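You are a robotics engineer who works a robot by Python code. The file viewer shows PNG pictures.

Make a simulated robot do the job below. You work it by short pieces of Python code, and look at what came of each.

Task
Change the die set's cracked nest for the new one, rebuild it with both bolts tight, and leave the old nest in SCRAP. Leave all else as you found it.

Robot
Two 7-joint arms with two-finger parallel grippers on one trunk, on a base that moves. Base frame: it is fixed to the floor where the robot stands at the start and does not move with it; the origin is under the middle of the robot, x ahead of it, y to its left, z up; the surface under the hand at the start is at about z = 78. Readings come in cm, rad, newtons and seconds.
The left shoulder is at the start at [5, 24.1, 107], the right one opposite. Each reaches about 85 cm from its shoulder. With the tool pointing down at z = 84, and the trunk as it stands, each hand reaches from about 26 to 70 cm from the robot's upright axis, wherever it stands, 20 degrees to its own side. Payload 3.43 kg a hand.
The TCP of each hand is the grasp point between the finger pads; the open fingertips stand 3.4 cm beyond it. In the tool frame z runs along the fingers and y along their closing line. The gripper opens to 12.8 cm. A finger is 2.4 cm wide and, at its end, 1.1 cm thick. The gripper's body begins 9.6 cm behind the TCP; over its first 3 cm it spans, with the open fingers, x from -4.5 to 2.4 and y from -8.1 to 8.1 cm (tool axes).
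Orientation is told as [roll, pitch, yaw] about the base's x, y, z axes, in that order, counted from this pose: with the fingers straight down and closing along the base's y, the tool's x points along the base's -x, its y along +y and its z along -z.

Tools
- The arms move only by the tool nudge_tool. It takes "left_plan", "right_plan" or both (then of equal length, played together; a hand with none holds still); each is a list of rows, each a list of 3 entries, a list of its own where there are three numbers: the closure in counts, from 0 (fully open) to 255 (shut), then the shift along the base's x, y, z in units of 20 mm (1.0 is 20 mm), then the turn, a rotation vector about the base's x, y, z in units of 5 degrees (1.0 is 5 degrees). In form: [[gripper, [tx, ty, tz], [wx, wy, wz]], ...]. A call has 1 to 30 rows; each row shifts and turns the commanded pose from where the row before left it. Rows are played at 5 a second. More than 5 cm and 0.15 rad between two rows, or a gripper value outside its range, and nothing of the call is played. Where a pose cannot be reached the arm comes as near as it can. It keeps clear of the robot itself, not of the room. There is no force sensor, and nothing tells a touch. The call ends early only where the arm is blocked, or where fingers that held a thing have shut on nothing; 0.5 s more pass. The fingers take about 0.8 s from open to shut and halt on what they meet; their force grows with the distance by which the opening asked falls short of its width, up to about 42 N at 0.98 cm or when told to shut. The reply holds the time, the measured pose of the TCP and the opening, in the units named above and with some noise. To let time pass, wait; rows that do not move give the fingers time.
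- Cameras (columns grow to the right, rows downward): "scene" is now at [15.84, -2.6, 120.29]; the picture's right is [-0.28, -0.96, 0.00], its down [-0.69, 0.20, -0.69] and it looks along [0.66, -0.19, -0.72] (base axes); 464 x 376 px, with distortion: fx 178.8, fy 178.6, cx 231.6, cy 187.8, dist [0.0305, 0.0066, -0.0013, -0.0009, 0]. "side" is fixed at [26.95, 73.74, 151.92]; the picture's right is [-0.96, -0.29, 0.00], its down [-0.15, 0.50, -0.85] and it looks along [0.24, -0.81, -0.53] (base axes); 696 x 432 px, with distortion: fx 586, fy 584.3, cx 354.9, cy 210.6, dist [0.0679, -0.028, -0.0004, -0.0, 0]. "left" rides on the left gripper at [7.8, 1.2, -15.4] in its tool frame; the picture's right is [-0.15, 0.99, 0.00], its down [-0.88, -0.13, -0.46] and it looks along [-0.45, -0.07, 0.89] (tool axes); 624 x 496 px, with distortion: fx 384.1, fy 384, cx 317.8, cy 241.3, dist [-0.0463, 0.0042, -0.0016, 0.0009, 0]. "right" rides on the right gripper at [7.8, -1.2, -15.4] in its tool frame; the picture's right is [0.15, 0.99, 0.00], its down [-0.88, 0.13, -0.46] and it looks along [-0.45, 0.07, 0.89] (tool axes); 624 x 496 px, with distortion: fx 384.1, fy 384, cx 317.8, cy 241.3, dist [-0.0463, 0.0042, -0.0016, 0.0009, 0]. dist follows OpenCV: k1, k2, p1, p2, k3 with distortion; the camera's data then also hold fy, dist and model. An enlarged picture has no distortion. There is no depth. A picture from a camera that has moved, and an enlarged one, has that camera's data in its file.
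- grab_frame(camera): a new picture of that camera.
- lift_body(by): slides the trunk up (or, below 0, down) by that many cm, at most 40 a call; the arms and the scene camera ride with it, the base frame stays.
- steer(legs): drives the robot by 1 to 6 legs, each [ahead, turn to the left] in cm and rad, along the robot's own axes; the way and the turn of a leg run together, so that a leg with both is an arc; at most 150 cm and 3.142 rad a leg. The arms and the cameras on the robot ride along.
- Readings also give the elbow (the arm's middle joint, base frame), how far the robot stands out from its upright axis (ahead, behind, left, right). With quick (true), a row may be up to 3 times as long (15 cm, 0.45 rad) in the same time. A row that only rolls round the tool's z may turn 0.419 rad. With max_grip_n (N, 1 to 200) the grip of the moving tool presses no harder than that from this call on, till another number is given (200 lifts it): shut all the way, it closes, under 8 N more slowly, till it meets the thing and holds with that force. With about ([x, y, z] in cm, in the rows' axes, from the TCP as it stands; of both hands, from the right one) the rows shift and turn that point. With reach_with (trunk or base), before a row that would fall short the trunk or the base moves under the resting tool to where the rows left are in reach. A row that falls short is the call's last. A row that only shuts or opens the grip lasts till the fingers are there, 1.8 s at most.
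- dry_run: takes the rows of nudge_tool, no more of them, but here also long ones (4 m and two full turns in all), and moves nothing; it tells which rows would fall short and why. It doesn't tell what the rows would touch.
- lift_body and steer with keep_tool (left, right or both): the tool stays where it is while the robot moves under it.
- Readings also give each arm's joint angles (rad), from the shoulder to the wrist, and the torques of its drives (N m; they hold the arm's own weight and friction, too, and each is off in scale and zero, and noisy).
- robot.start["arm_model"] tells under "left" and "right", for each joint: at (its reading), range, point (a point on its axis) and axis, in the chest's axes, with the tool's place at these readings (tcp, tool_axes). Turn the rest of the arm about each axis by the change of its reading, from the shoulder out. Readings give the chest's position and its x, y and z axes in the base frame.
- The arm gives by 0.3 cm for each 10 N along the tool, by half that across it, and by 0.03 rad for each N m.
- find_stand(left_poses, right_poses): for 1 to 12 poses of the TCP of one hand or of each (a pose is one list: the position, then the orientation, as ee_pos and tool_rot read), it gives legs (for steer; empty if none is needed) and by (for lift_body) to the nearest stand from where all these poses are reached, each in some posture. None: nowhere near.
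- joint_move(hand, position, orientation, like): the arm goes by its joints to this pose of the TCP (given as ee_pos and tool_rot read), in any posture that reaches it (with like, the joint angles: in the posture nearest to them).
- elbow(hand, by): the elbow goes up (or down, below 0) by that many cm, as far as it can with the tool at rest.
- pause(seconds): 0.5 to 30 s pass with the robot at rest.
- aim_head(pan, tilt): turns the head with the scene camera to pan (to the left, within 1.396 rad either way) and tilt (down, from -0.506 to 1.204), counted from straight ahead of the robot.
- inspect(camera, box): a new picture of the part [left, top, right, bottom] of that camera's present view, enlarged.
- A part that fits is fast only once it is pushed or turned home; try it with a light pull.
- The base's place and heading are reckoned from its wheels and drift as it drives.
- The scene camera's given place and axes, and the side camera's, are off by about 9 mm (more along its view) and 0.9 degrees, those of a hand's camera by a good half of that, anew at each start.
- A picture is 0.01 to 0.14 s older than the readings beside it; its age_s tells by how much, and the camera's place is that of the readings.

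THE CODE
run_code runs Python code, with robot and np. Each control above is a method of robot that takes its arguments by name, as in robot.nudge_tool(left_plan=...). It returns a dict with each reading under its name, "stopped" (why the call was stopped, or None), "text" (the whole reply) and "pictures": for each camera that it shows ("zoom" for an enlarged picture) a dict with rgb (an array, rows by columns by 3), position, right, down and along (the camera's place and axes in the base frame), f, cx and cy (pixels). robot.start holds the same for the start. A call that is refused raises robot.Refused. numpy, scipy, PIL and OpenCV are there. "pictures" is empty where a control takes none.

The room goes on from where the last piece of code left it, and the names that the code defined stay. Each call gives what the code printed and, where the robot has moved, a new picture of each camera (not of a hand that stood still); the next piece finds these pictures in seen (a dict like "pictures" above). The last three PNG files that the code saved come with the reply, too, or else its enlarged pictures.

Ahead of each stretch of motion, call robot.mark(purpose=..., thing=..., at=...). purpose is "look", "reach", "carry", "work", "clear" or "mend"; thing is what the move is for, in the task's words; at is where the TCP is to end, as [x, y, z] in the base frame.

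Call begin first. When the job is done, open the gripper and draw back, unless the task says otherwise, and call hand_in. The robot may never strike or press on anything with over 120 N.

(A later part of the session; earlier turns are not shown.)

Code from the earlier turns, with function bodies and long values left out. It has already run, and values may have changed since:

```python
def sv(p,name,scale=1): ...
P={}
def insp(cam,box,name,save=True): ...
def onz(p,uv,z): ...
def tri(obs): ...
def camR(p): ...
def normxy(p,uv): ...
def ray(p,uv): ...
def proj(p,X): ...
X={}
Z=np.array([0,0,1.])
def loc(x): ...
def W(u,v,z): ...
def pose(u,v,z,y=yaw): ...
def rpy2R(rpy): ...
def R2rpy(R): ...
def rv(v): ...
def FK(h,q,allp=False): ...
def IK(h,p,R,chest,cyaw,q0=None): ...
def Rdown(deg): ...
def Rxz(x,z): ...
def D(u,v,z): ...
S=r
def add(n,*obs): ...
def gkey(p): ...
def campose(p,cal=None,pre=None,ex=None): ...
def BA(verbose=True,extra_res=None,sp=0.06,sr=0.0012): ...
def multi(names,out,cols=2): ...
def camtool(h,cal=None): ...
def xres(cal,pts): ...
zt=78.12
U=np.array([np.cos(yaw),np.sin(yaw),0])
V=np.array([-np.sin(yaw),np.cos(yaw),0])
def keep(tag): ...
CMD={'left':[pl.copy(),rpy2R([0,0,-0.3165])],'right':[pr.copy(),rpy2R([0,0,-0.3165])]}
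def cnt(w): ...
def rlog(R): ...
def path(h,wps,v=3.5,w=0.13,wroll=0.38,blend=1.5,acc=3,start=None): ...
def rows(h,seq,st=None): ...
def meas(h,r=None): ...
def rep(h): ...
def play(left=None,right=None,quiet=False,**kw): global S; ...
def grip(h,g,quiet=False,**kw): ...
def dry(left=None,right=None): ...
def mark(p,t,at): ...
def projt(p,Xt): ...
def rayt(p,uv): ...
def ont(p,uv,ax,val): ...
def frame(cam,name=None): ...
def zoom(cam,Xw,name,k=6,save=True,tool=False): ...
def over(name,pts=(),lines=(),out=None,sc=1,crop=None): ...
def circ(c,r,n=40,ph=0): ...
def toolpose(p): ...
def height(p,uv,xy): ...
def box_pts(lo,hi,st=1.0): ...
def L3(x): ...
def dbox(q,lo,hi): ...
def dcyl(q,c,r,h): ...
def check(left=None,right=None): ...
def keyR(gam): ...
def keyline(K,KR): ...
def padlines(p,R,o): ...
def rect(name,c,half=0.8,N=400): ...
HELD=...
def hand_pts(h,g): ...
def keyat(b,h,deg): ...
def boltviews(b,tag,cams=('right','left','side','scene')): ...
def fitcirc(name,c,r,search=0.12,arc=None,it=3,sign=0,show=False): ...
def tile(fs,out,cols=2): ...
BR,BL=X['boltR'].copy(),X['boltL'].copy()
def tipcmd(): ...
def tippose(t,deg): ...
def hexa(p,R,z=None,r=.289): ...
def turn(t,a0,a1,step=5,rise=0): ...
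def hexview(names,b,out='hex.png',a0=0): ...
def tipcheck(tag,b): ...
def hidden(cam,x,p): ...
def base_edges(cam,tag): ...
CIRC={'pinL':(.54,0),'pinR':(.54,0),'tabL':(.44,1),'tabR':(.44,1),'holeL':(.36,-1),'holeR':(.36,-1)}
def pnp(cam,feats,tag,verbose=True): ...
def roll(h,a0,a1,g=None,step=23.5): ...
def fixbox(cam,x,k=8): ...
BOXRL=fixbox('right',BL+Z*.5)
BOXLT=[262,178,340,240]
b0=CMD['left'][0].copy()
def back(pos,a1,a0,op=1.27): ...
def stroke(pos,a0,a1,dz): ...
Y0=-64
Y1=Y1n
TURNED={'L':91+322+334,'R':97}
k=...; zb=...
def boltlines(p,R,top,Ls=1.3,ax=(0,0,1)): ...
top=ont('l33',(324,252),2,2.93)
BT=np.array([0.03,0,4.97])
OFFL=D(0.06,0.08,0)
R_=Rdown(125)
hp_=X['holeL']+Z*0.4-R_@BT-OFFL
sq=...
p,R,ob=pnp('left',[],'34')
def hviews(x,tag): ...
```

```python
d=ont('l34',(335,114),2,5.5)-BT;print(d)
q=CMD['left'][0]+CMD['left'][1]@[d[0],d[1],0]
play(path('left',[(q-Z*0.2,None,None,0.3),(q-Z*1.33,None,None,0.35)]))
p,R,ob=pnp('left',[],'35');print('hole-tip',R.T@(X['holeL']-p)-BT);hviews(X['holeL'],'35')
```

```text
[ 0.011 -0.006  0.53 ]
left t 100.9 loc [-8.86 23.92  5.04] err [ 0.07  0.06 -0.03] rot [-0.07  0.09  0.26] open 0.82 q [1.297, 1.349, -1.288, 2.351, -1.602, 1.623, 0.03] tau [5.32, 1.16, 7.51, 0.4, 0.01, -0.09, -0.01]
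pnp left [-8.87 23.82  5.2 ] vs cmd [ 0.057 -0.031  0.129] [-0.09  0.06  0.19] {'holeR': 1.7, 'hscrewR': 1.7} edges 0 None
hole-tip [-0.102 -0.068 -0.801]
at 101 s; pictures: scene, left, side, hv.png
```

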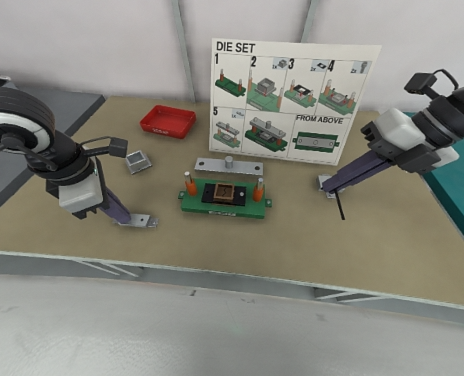

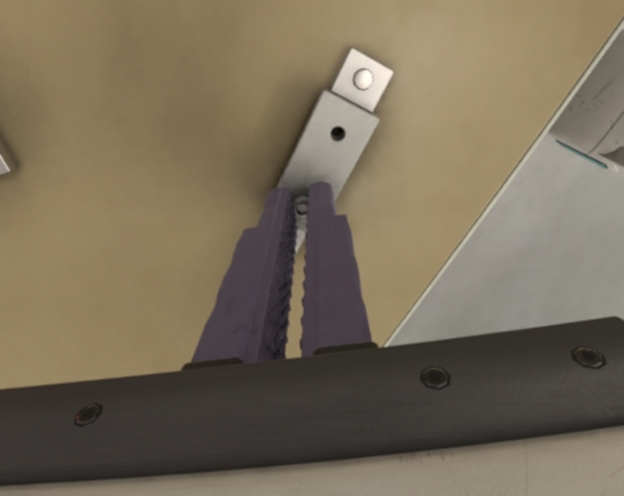

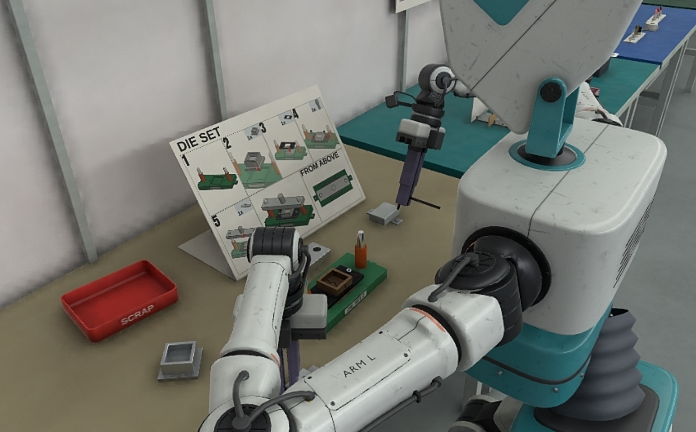

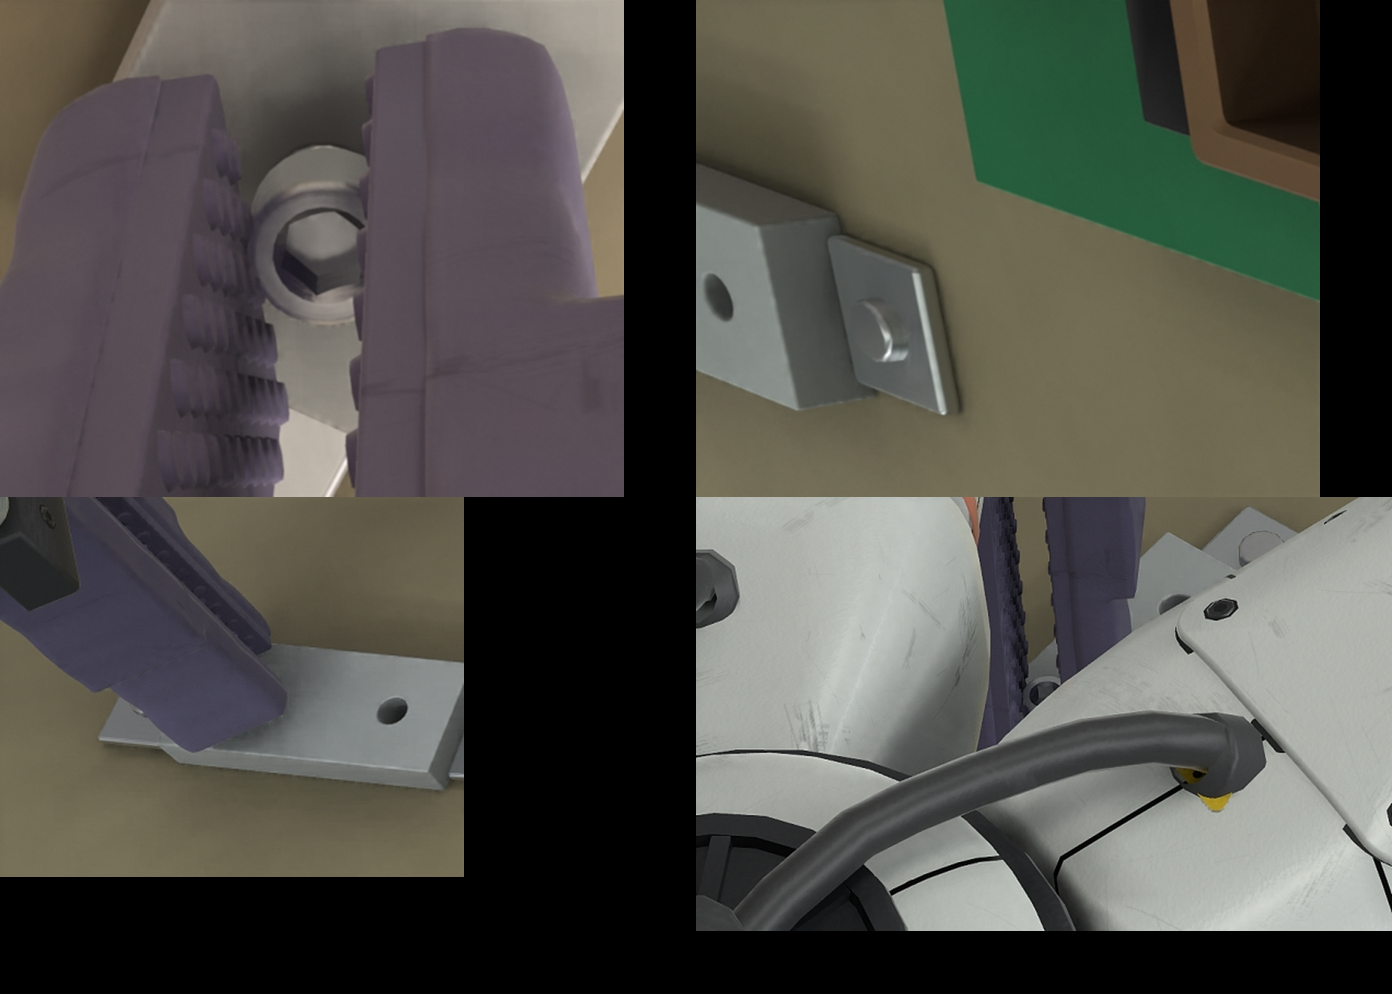

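```python
HLCMD=(CMD['left'][0].copy(),CMD['left'][1].copy())
mark('clear','left bolt',CMD['left'][0])
grip('left',cnt(1.4));HELD.pop('left')
insp('left',BOXLT,'l36')
YR0,YR1=-70,264
BR1=X['boltR1'];q=BR1+Z*3.9-OFFL
sq=path('left',[(CMD['left'][0]+Z*2,Rdown(118),None,1.2),(W(-7,10,10.5),Rdown(35),None),(W(-2,-2.5,10.3),Rdown(-50),None),(q+Z*1.7,Rdown(YR0),None,1.5),(q,None,None,0.8)],w=0.147);check(sq);dry(sq)
mark('reach','right bolt',q-Z)
play(sq)
p,R,ob=pnp('left',[('boltR1',.48,1)],'37');print('bolt in tool',R.T@(BR1-p))
hviews(BR,'37');zoom('scene',X['holeL'],'s37h',10);
```

```text
left t 101.7 loc [-8.86 23.91  5.04] err [ 0.07  0.06 -0.03] rot [-0.07  0.09  0.26] open 1.36 q [1.297, 1.349, -1.288, 2.351, -1.602, 1.623, 0.03] tau [5.53, 1.29, 7.54, 0.3, 0.04, -0.03, -0.03]
clear 28 {'lf-table': (2.09, 0), 'hands': (10.58, 24), 'lf-nest': (0.56, 26), 'lf-pins': (1.31, 25), 'lf-base': (1.91, 27)}
28 rows: every row is in reach
left t 107.6 loc [ 0.13 -4.76  7.38] err [0.15 0.03 0.02] rot [ 0.17 -0.12  0.05] open 1.36 q [1.504, 0.269, -1.429, 1.752, -1.616, 1.707, -2.894] tau [10.61, -0.61, 9.42, 0.56, -0.03, -0.04, 0.01]
pnp left [ 0.03 -4.72  7.44] vs cmd [0.04  0.062 0.073] [ 0.21 -0.24 -0.  ] {'boltR1': 0.0} edges 8 0.3
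bolt in tool [0.002 0.004 3.973]
at 108 s; pictures: scene, left, side, l36.png, hv.png, s37h.png
```

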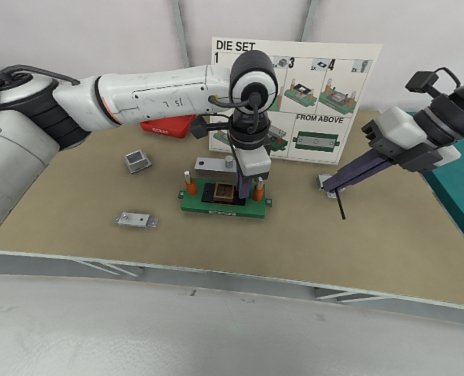

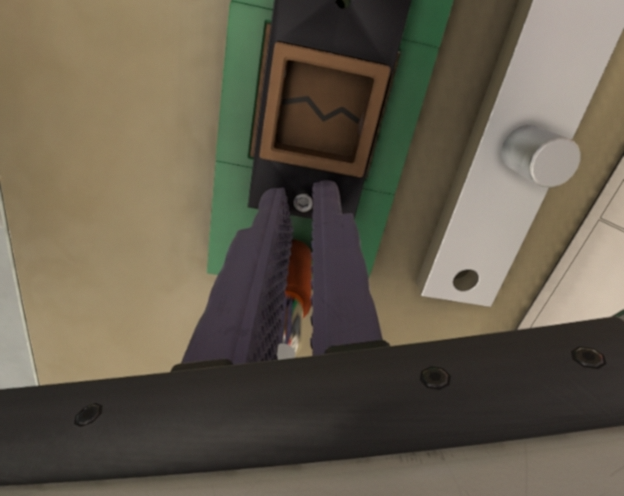

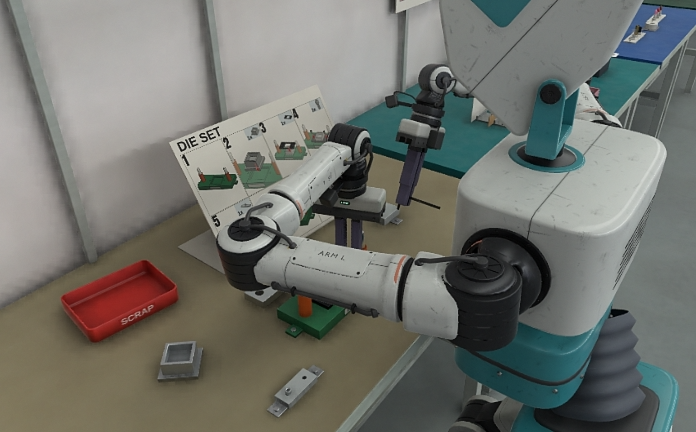

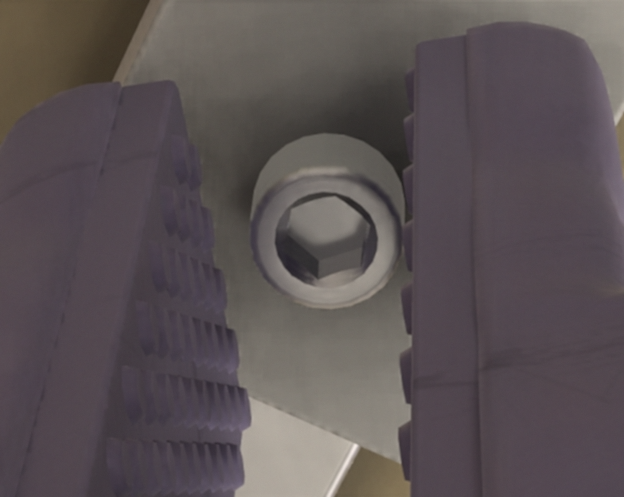

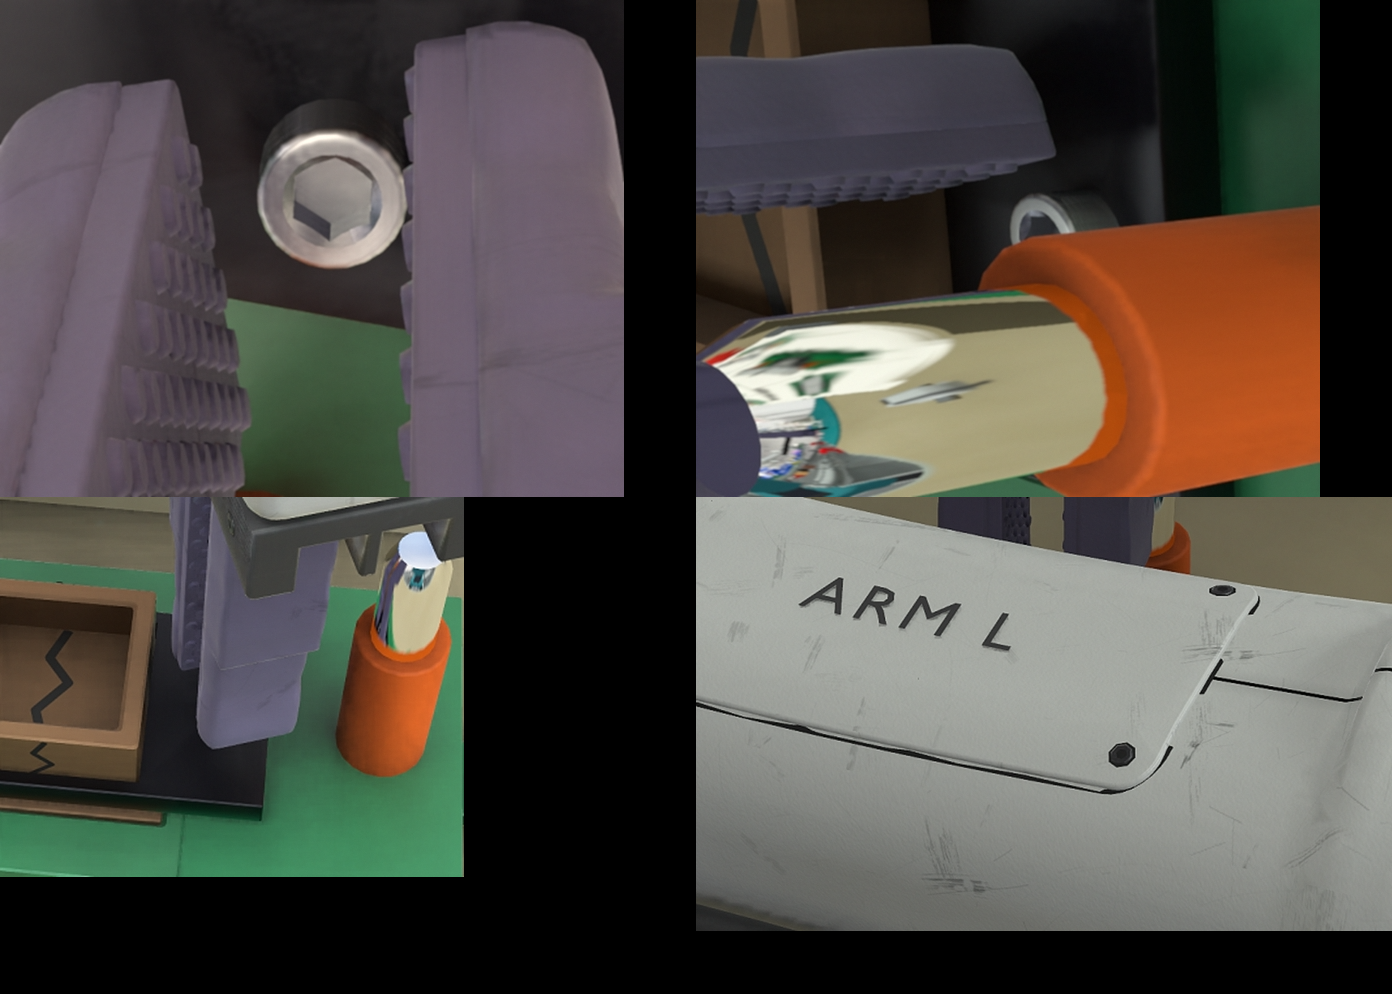

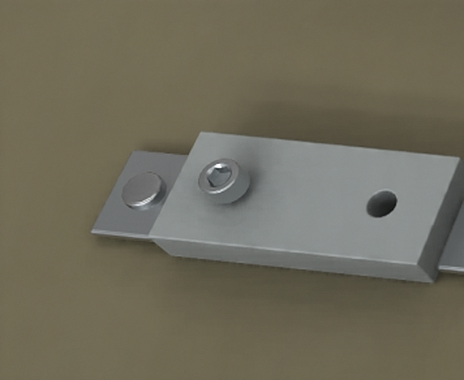

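```python
b0=CMD['left'][0]-Z*1.0;BRCMD=b0.copy()
check([(b0,R_,g) for _,R_,g in roll('left',YR0,YR1)])
play(path('left',[(b0,None,None,0.45)]))
insp('left',BOXLT,'l38',False)
mark('work','right bolt',b0)
stroke(b0,YR0,YR1,0.06);TURNED['R']+=YR1-YR0
insp('left',BOXLT,'l39',False);multi(['l38','l39'],'a.png')
```

```text
clear 16 {'lf-table': (2.96, 0), 'lf-base': (0.91, 0), 'lf-pins': (-0.02, 12), 'lf-nest': (0.15, 4), 'hands': (5.54, 8)}
left t 108.7 loc [ 0.02 -4.88  6.48] err [ 0.03 -0.1   0.12] rot [ 0.15 -0.25  0.05] open 1.36 q [1.491, 0.269, -1.443, 1.758, -1.634, 1.691, -2.89] tau [10.42, -0.21, 9.19, 0.6, 0.0, -0.01, -0.03]
left t 113.2 loc [-0.01 -4.78  6.37] err [ 0.01  0.01 -0.05] rot [-0.33 -0.37  0.39] open 0.84 q [1.414, 0.269, -1.365, 1.763, -1.696, 1.751, 2.932] tau [9.46, 0.45, 7.72, 0.86, 0.09, 0.55, 0.01]
at 113 s; pictures: scene, left, side, a.png
```

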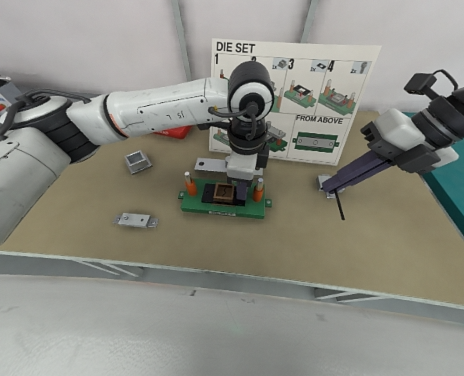

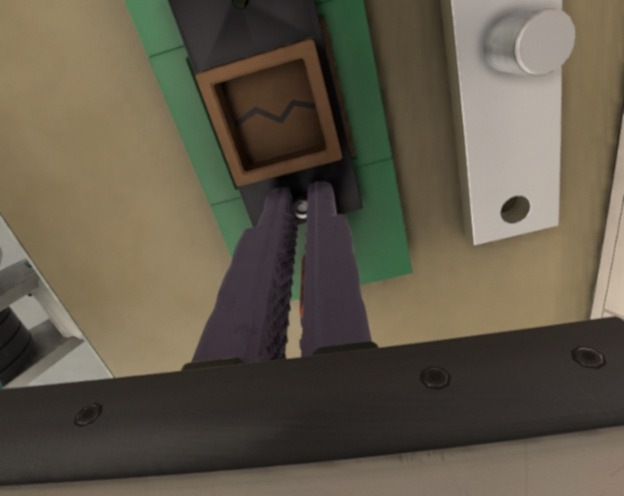

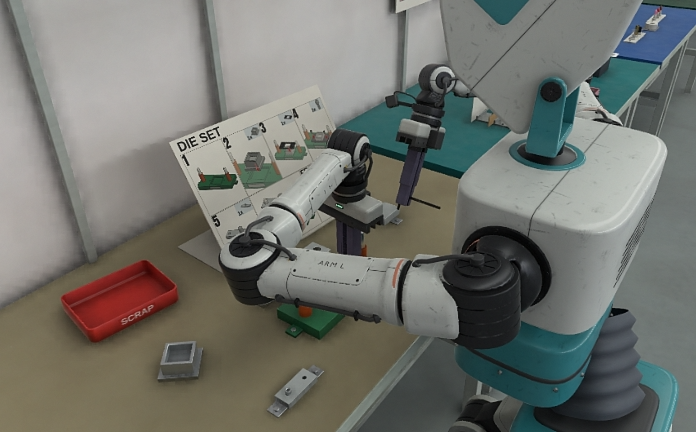

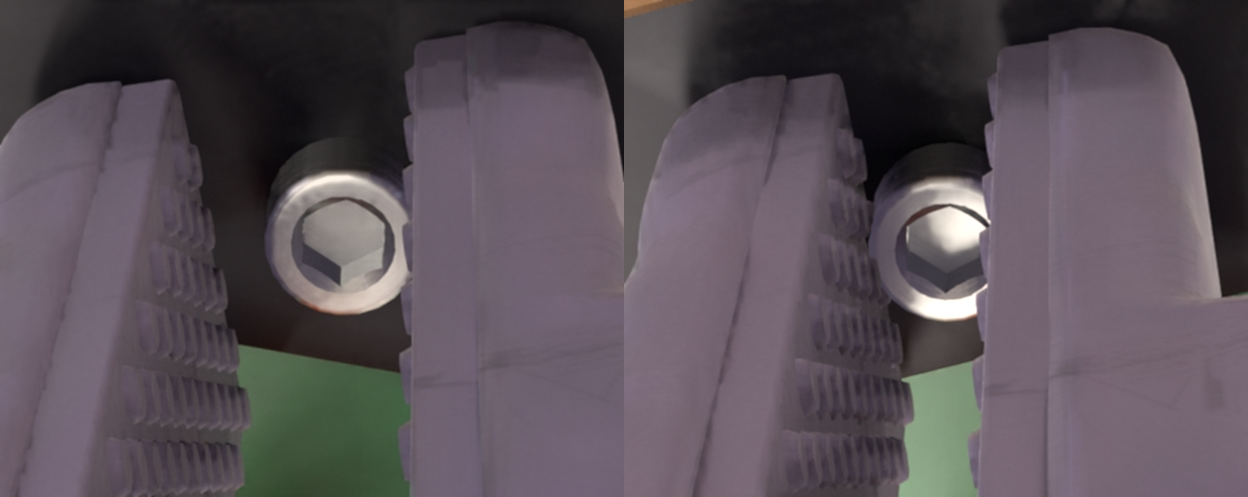

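```python
b0=b0+D(0.06,0.04,0);BRCMD=b0.copy();zb=0.0
for k in range(4):
    zb+=0.09
    back(b0+Z*zb,YR1,YR0)
    insp('left',BOXLT,f'l4{k}',False)
    stroke(b0+Z*zb,YR0,YR1,0.35 if k>=2 else 0.12);TURNED['R']+=YR1-YR0
    if k>=2 and S['left_joint torques'][2]<10.4: break
p,R,ob=pnp('left',[],'44')
print(TURNED);multi([f'l4{j}' for j in range(k+1)],'a.png');hviews(BR,'44')
```

```text
left t 117.7 loc [-0.02 -4.74  6.32] err [-0.07  0.01 -0.13] rot [-0.08 -0.27 -0.06] open 1.26 q [1.518, 0.283, -1.484, 1.761, -1.611, 1.648, -2.896] tau [10.83, -0.16, 9.48, 0.5, 0.04, 0.02, -0.06]
left t 122.1 loc [ 0.04 -4.78  6.45] err [-0.   -0.03 -0.12] rot [-0.41 -0.07  0.27] open 0.86 q [1.422, 0.272, -1.374, 1.763, -1.686, 1.742, 2.927] tau [10.71, 0.56, 9.48, 0.6, -0.18, 0.64, 0.0]
left t 126.0 loc [ 0.16 -4.69  6.48] err [ 0.12  0.06 -0.06] rot [-0.15  0.07 -0.29] open 1.27 q [1.522, 0.281, -1.484, 1.754, -1.602, 1.649, -2.908] tau [11.05, -0.7, 9.56, 0.18, 0.07, 0.08, -0.04]
left t 130.4 loc [ 0.12 -4.72  6.53] err [ 0.07  0.02 -0.13] rot [-0.48 -0.18  0.21] open 0.83 q [1.438, 0.274, -1.386, 1.761, -1.672, 1.733, 2.93] tau [10.33, 0.6, 9.11, 0.58, 0.06, 0.55, 0.0]
left t 134.9 loc [ 0.13 -4.65  6.76] err [0.08 0.1  0.13] rot [-0.32 -0.3   0.05] open 1.2 q [1.525, 0.284, -1.484, 1.763, -1.606, 1.648, -2.896] tau [10.58, -0.59, 9.49, 0.22, 0.04, 0.03, -0.07]
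left t 139.3 loc [ 0.14 -4.53  6.79] err [ 0.1   0.21 -0.19] rot [-0.37 -0.19  0.04] open 0.88 q [1.454, 0.274, -1.4, 1.759, -1.658, 1.723, 2.929] tau [12.32, -0.17, 12.86, 0.55, -0.25, -0.06, 0.0]
left t 143.4 loc [ 0.16 -4.73  6.68] err [ 0.11  0.02 -0.04] rot [-0.2  -0.13 -0.29] open 1.26 q [1.527, 0.284, -1.484, 1.759, -1.599, 1.648, -2.904] tau [10.29, -0.05, 9.66, 0.54, 0.03, 0.05, 0.0]
left t 148.0 loc [ 0.08 -4.68  7.1 ] err [0.03 0.06 0.03] rot [-0.1   0.13  0.1 ] open 0.82 q [1.47, 0.274, -1.407, 1.756, -1.642, 1.719, 2.93] tau [10.75, -0.04, 9.42, 0.38, 0.04, 0.0, -0.05]
pnp left [ 0.02 -4.7   7.05] vs cmd [-0.022  0.046 -0.028] [ 0.02 -0.1   0.19] {} edges 16 0.2
{'L': 1749, 'R': 1767}
at 148 s; pictures: scene, left, side, a.png, hv.png
```

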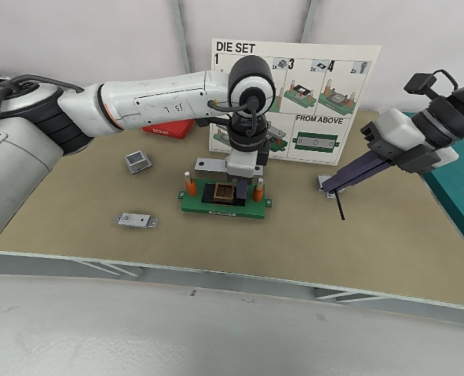

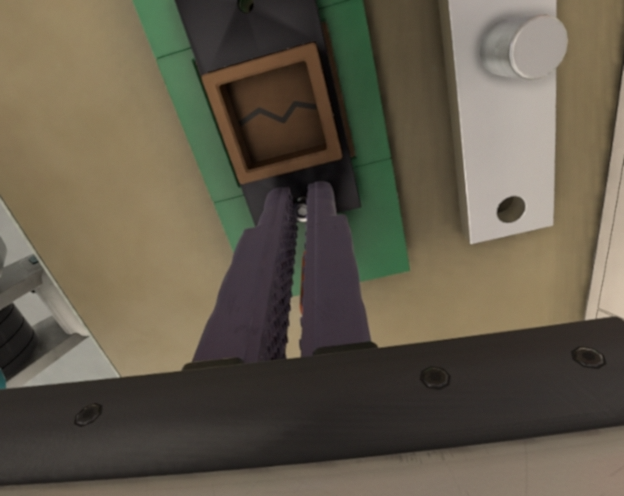

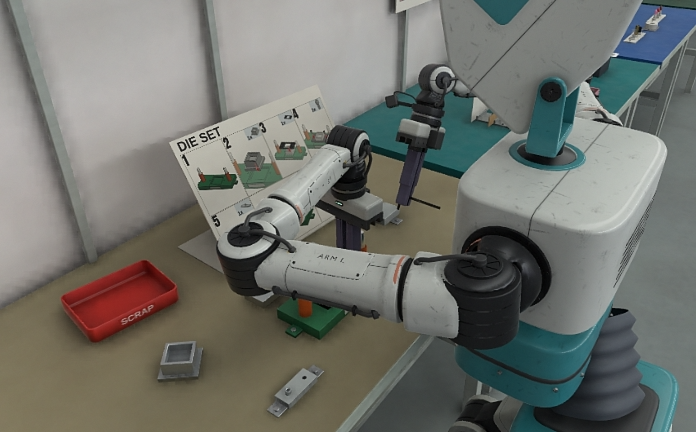

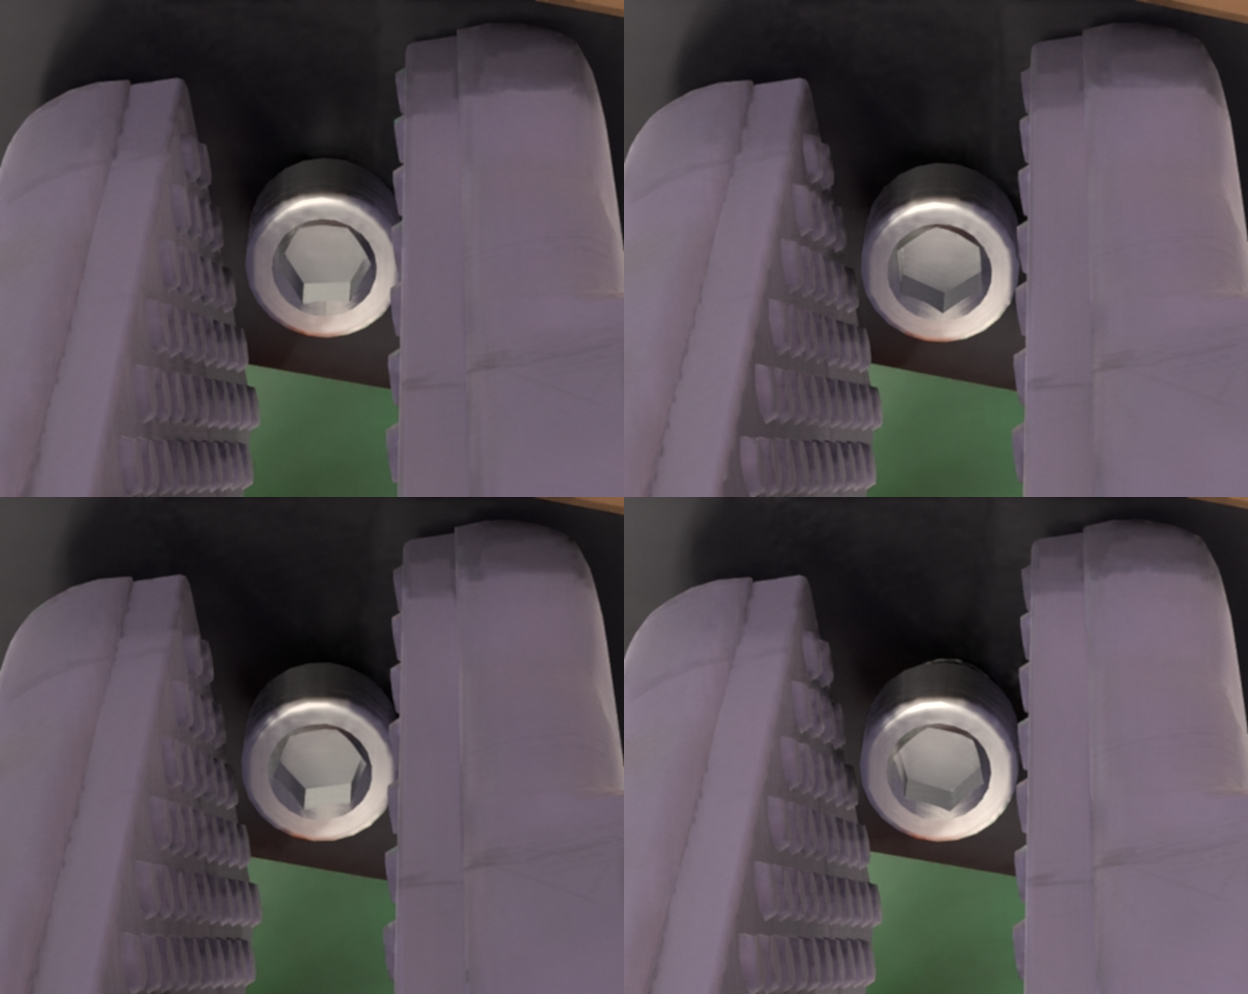

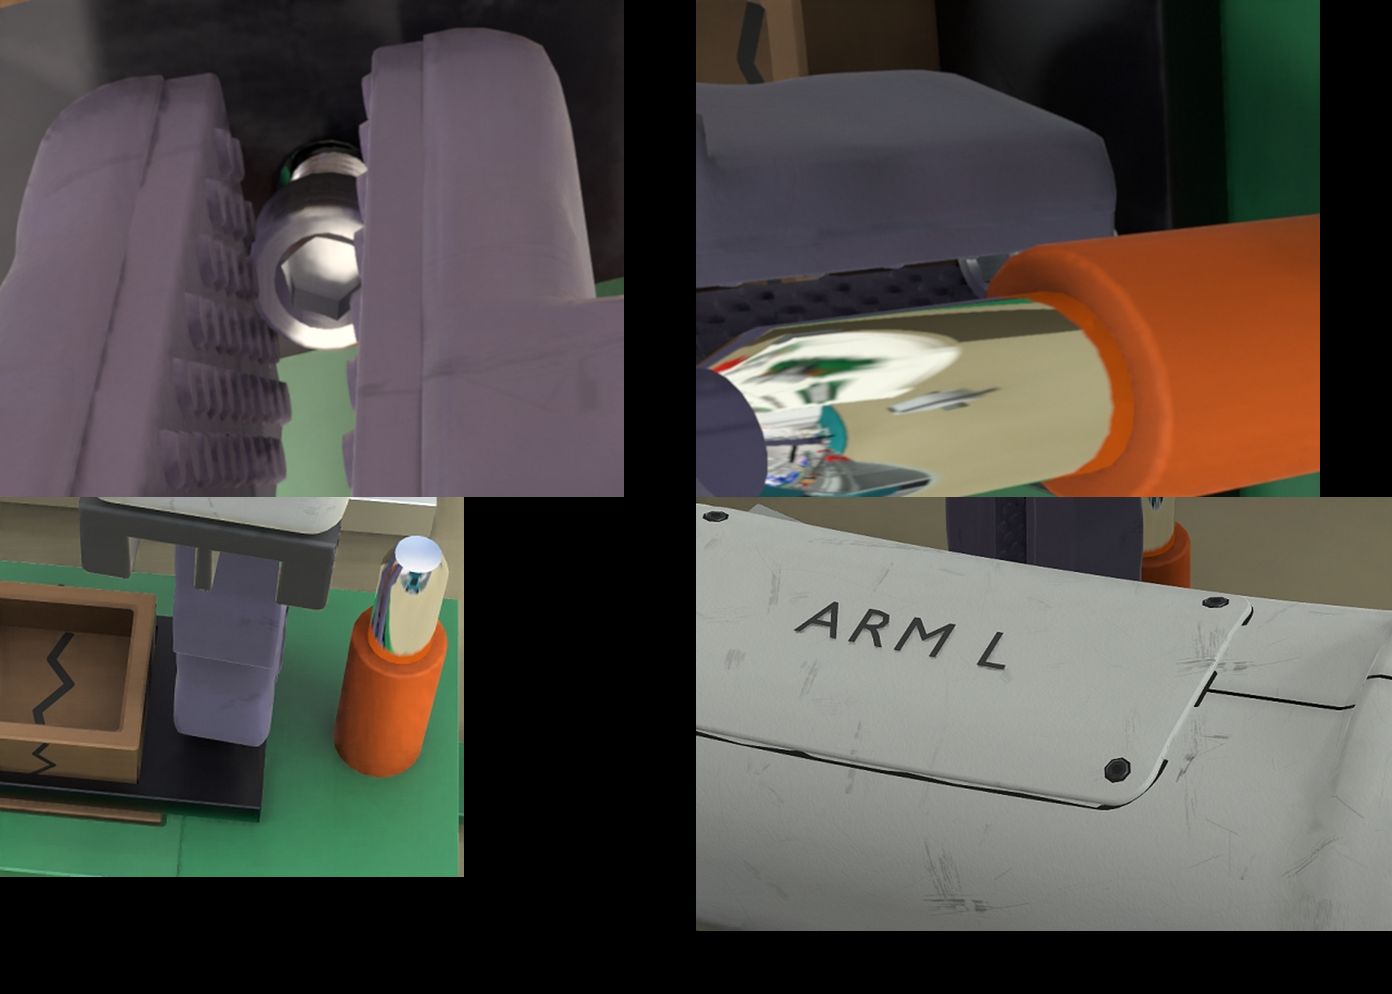

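```python
top=ont('l44',(329,275),2,2.87);print(top);BT=np.array([top[0],0.01,4.87]);HELD['left']=box_pts([-.3,-.3,3.4],[.3,.3,5],.4)
R_=Rdown(125);OFFH=X['holeL']-(HLCMD[0]+HLCMD[1]@[.03,0,4.97]);OFFH[2]=0;print(OFFH)
hp_=X['holeR']+Z*0.4-R_@BT-OFFH;c0=CMD['left'][0]
sq=path('left',[(c0+Z*1.6,None,None,0.7),(c0+Z*3.8-U*.6,Rdown(258),None,1.5),(W(-6,3,11.2),Rdown(215),None),(hp_+Z*1.6,R_,None),(hp_,None,None,0.7)],w=0.145);check(sq);dry(sq)
mark('carry','right bolt',hp_-Z*1.35)
play(sq)
p,R,ob=pnp('left',[],'45');print('hole-tip',R.T@(X['holeR']-p)-BT);hviews(X['holeR'],'45')
```

```text
[-0.069  0.005  2.87 ]
[0.073 0.065 0.   ]
clear 24 {'lf-table': (1.29, 23), 'lf-base': (0.27, 0), 'lf-pins': (1.5, 3), 'lf-nest': (0.96, 0), 'hands': (12.09, 4)}
24 rows: every row is in reach
left t 153.2 loc [-8.84 19.97  6.22] err [ 0.03  0.18 -0.07] rot [0.   0.   0.15] open 0.82 q [1.342, 1.204, -1.283, 2.372, -1.574, 1.681, 0.192] tau [6.16, 1.27, 7.33, 0.33, 0.01, -0.08, -0.01]
pnp left [-8.86 19.84  6.16] vs cmd [ 0.009  0.051 -0.132] [-0.07 -0.01  0.04] {'hscrewR': 0.1} edges 0 None
hole-tip [-0.011 -0.054  0.268]
at 153 s; pictures: scene, left, side, hv.png
```

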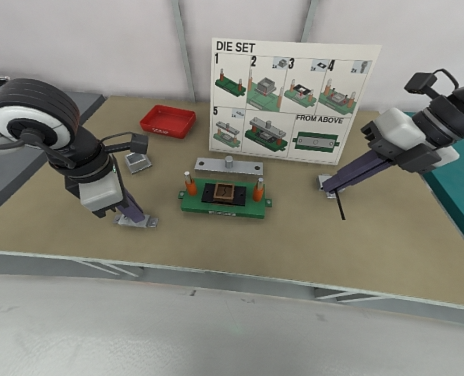

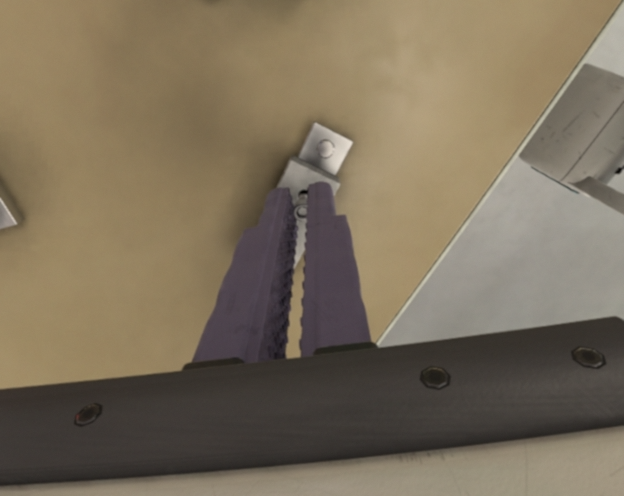

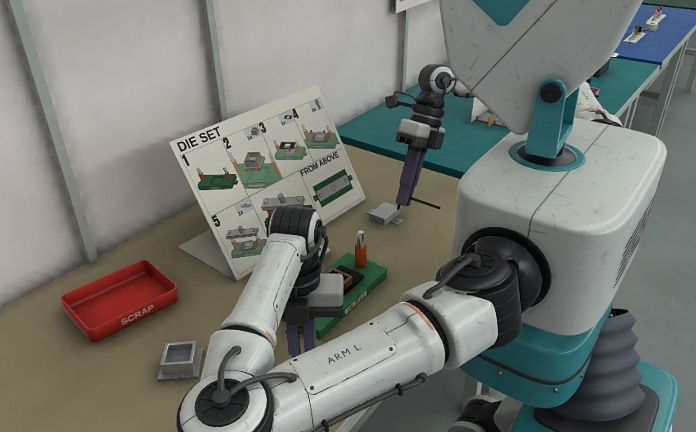

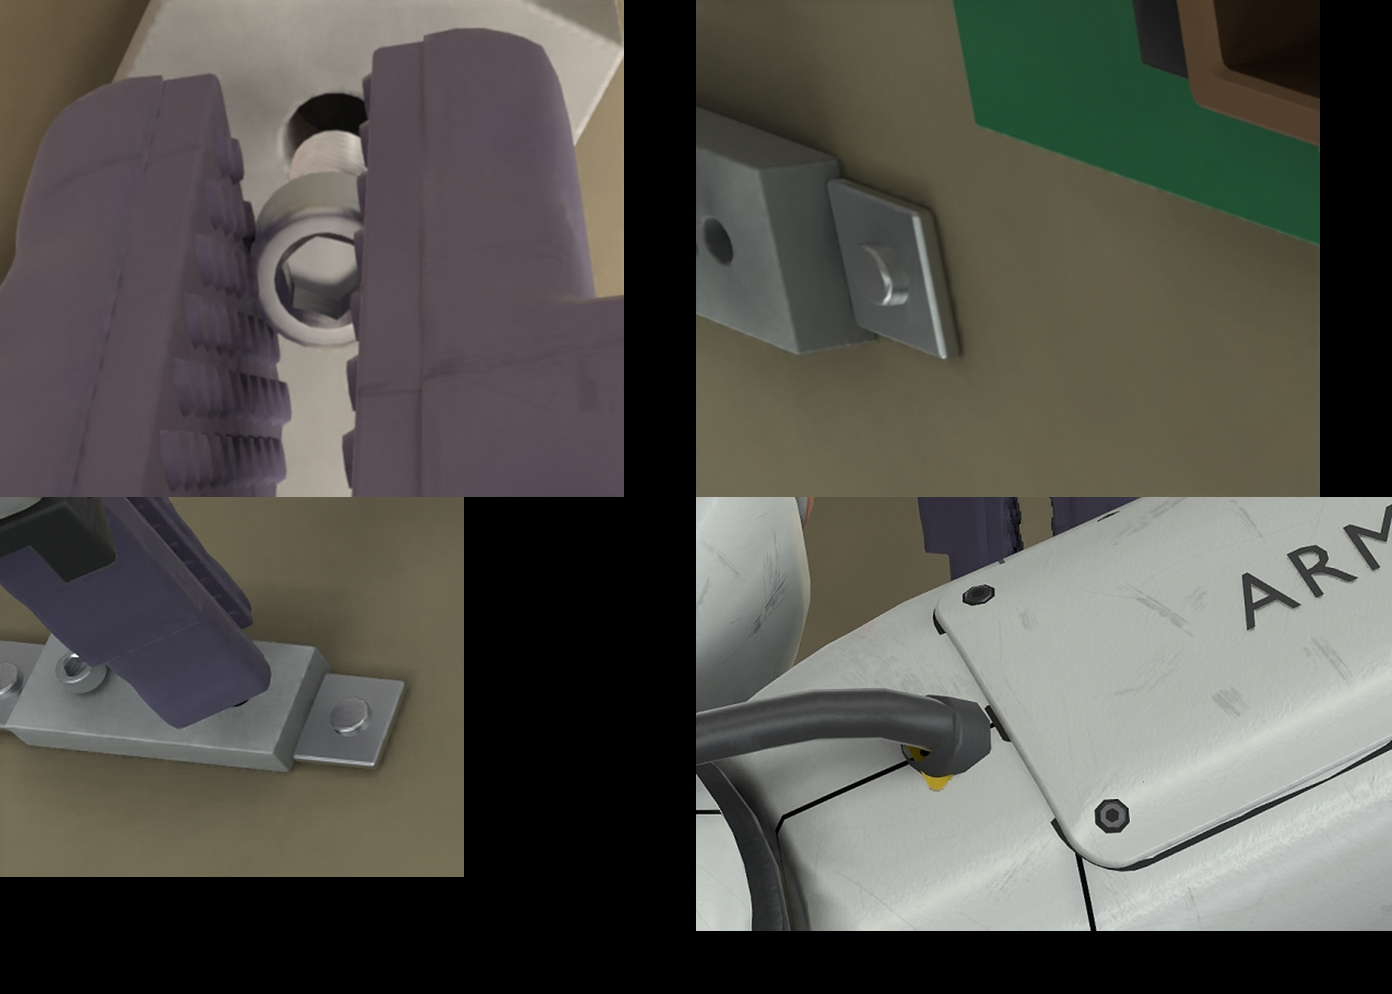

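```python
d=ont('l45',(332,137),2,5.35)-BT;print(d)
q=CMD['left'][0]+CMD['left'][1]@[d[0],d[1],0]
play(path('left',[(q-Z*0.2,None,None,0.3),(q-Z*1.36,None,None,0.35)]))
assert S['left_joint torques'][2]>6.0
HRCMD=(CMD['left'][0].copy(),CMD['left'][1].copy())
mark('clear','right bolt',CMD['left'][0])
grip('left',cnt(1.4));HELD.pop('left')
insp('left',BOXLT,'l46')
print({k:loc(X[k]) for k in('clFL','clFR','clBR','onFL','onBL','onBR','onFR','nTa','nFa','nFb','nFd','nBa')})
print('clamp bottom',height('D9b',(303,412),X['clFL']),height('R1b',(205,133),X['clFR']))
```

```text
[-0.    -0.052  0.48 ]
left t 154.8 loc [-8.77 20.13  4.8 ] err [ 0.05  0.31 -0.13] rot [0.   0.   0.15] open 0.82 q [1.309, 1.208, -1.304, 2.368, -1.62, 1.653, 0.183] tau [6.71, 0.79, 7.69, 0.58, 0.08, 0.06, 0.0]
left t 155.6 loc [-8.77 20.1   4.82] err [ 0.05  0.28 -0.11] rot [0.   0.   0.15] open 1.43 q [1.309, 1.206, -1.304, 2.368, -1.62, 1.653, 0.183] tau [6.26, 1.12, 7.6, 0.41, 0.04, -0.03, -0.02]
{'clFL': array([-2.82,  5.77,  2.84]), 'clFR': array([-2.8 , -5.76,  2.83]), 'clBR': array([ 2.96, -5.83,  2.83]), 'onFL': array([-2.41,  2.47,  4.38]), 'onBL': array([2.53, 2.48, 4.38]), 'onBR': array([ 2.53, -2.5 ,  4.38]), 'onFR': array([-2.42, -2.45,  4.39]), 'nTa': array([ 6.7 , 29.15,  3.05]), 'nFa': array([ 5.75, 29.27,  0.67]), 'nFb': array([ 9.9 , 24.48,  0.67]), 'nFd': array([10.54, 33.42,  0.67]), 'nBa': array([ 5.74, 29.27, -0.06])}
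clamp bottom 2.1228289299357215 2.128661855745321
at 156 s; pictures: scene, left, side, l46.png
```

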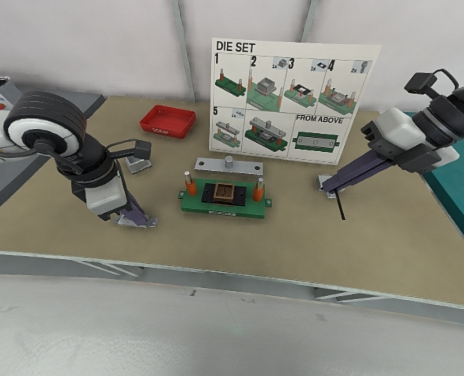

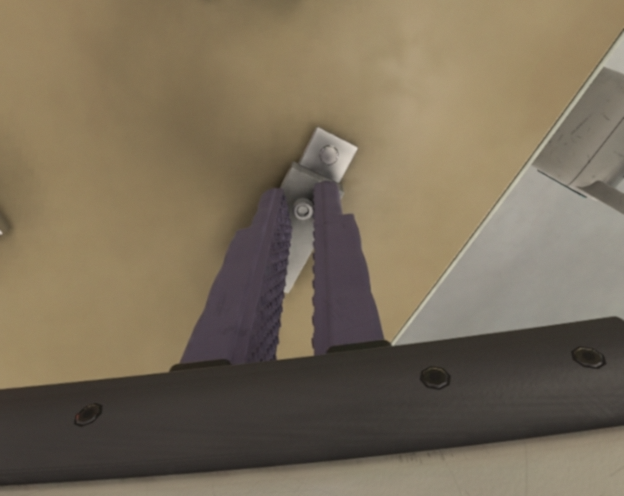

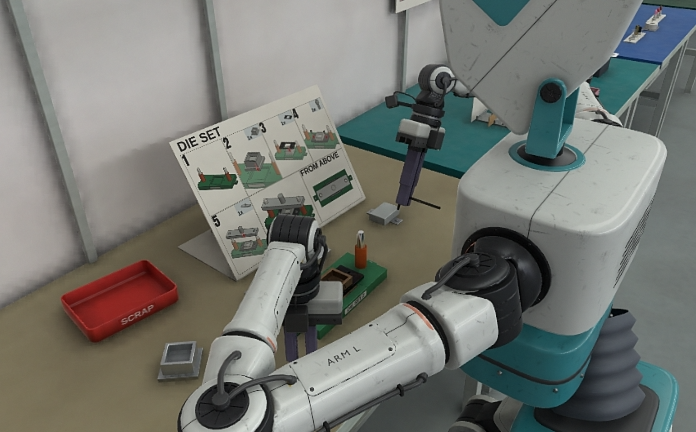

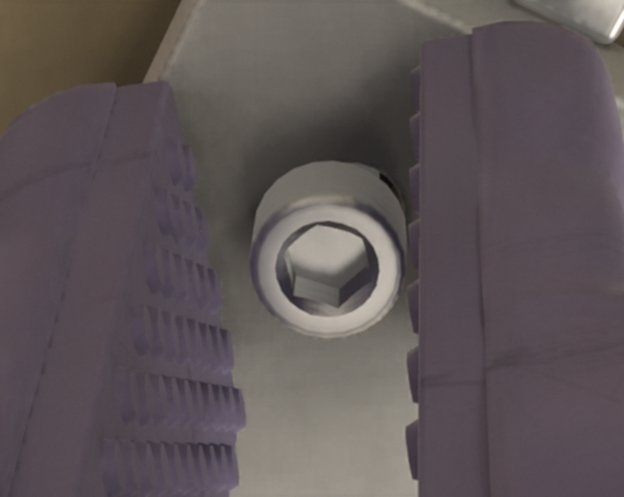

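```python
DC=(X['boltL']+X['boltR'])/2;DC[2]=zt;print(loc(DC))
OFFL=D(0.03,0.06,0)
q=DC+Z*6.6-OFFL
sq=path('left',[(CMD['left'][0]+Z*2,None,None,1.2),(W(-7,9,10.5),Rdown(105),cnt(5)),(q+Z*3.4,Rdown(90),cnt(6.6),2.5),(q,None,None,1.2)]);check(sq);dry(sq)
mark('reach','clamp plate',q-Z*.93)
play(sq)
p,R,ob=pnp('left',[],'47');print(R.T@(DC+Z*2.83-p))
def rectl(c,a,b,z,R=None):
    u,v=(U,V) if R is None else R
    return np.array([np.r_[c[:2],zt+z]+i*a*u+j*b*v for i,j in((1,1),(1,-1),(-1,-1),(-1,1),(1,1))])
zoom('left',DC+Z*2.8,'L47',2);zoom('scene',DC+Z*3,'S47',6);zoom('right',DC+Z*3,'R47',4)
for n in('L47','S47','R47'): over(n,[],[proj(n,rectl(DC,2.88,5.79,2.83))])
```

```text
[ 0.06 -0.01  0.  ]
clear 14 {'lf-table': (1.95, 0), 'hands': (10.64, 11), 'lf-pins': (0.21, 6), 'lf-nest': (0.79, 12), 'lf-base': (1.15, 13)}
14 rows: every row is in reach
left t 158.9 loc [0.19 0.16 6.48] err [ 0.17  0.24 -0.12] rot [ 0.29 -0.06  0.02] open 6.43 q [1.506, 0.426, -1.459, 1.855, -1.606, 1.674, -0.154] tau [10.44, -0.91, 9.27, 0.15, -0.03, -0.11, 0.01]
pnp left [0.03 0.23 6.65] vs cmd [0.002 0.304 0.047] [ 0.32 -0.06 -0.04] {} edges 0 None
[ 0.265 -0.024  3.815]
at 159 s; pictures: scene, left, side, L47.png, S47.png, R47.png
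```

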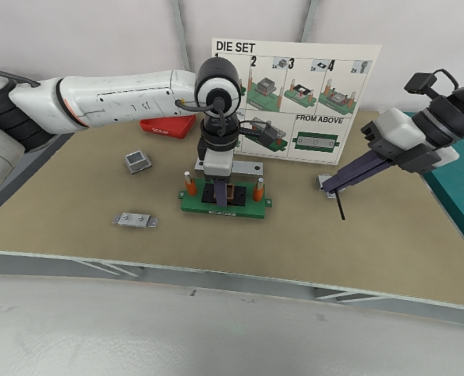

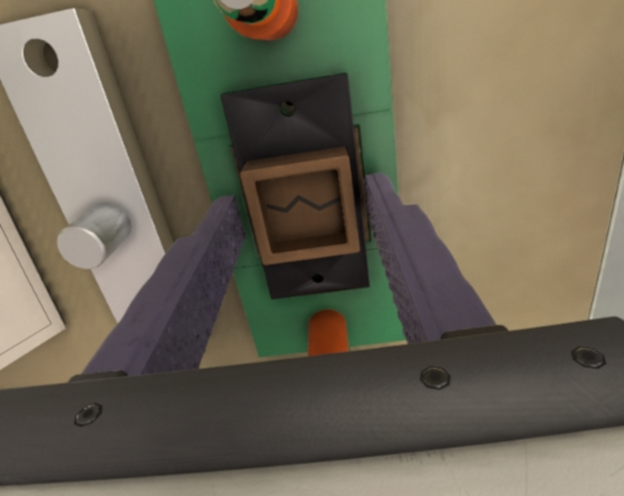

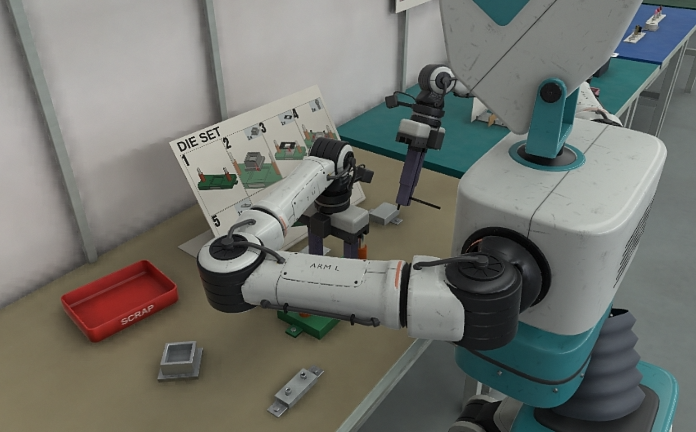

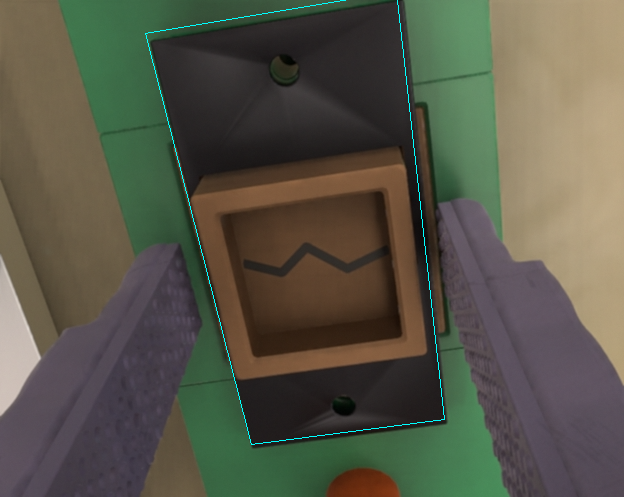

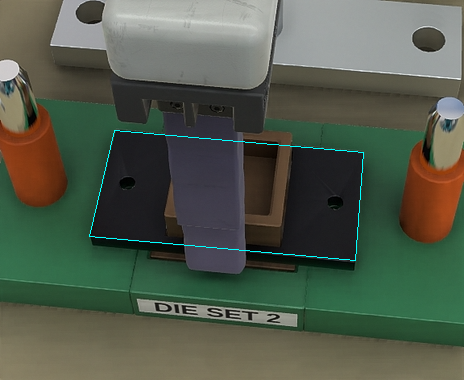

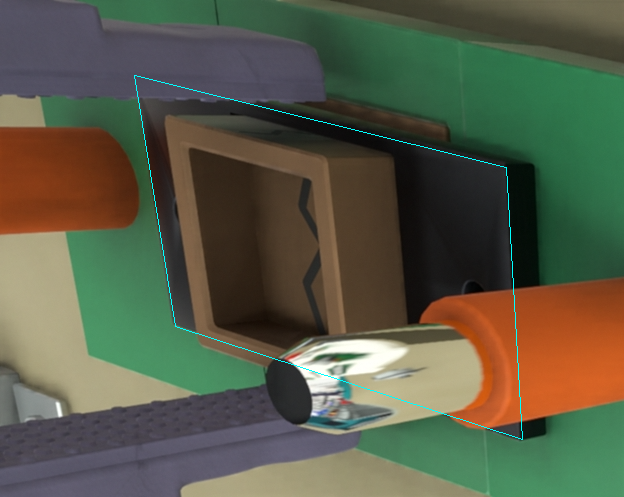

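```python
def pair(name,uv1,uv2,dist):
    o,d1=rayt(name,uv1);_,d2=rayt(name,uv2);a,b=d1/d1[2],d2/d2[2];h=dist/np.linalg.norm(a-b);return o+h*a,o+h*b
X['chL']=np.r_[BL[:2],zt+2.835];X['chR']=np.r_[BR[:2],zt+2.835]
def clampholes(tag,dz=0,dxy=0):
    o=[]
    for k in('chR','chL'):
        x=X[k]+Z*dz+dxy;zoom('left',x,'left'+tag+k,6,False);c,r,uv,qq=fitcirc('left'+tag+k,x,.34);o.append(('left'+tag+k,uv));print(k,round(r,3),qq,end='; ')
    oo,d1=rayt(*o[0]);_,d2=rayt(*o[1]);a,b=d1/d1[2],d2/d2[2];h=np.linalg.norm(X['chL']-X['chR'])/np.linalg.norm(a-b);a,b=oo+h*a,oo+h*b
    print('centre',(a+b)/2,'angle',np.degrees(np.arctan2((a-b)[1],(a-b)[0])));return a,b
a,b=clampholes('47');m=(a+b)/2
assert abs(m[2]-3.8)<0.25 and abs(m[:2]).max()<0.4
q=CMD['left'][0]+CMD['left'][1]@[m[0],m[1],0]
play(path('left',[(q-Z*0.3,None,None,0.4),(q-Z*0.97,None,None,0.4)]))
grip('left',255)
a,b=clampholes('48');CLCMD=(CMD['left'][0].copy(),CMD['left'][1].copy());CLT=(a,b)
zoom('scene',DC+Z*3,'S48',8);zoom('right',DC+Z*3,'R48',4);
```

```text
chR 0.344 0.6666666666666666; chL 0.34 0.8333333333333334; centre [0.062 0.036 3.887] angle 0.15036656523300093
left t 160.0 loc [0.06 0.   5.58] err [ 0.07  0.14 -0.05] rot [ 0.29 -0.06  0.02] open 6.43 q [1.489, 0.426, -1.471, 1.857, -1.627, 1.66, -0.152] tau [10.26, -0.22, 9.26, 0.51, 0.02, -0.05, -0.01]
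left t 161.1 loc [0.05 0.   5.57] err [ 0.06  0.14 -0.06] rot [ 0.29 -0.06  0.02] open 5.86 q [1.489, 0.426, -1.471, 1.859, -1.627, 1.658, -0.15] tau [10.48, -0.2, 9.59, 0.34, 0.08, -0.03, -0.04]
chR 0.344 0.7222222222222222; chL 0.339 0.8055555555555556; centre [-0.042 -0.034  2.904] angle 0.1694954466590453
at 161 s; pictures: scene, left, side, S48.png, R48.png
```

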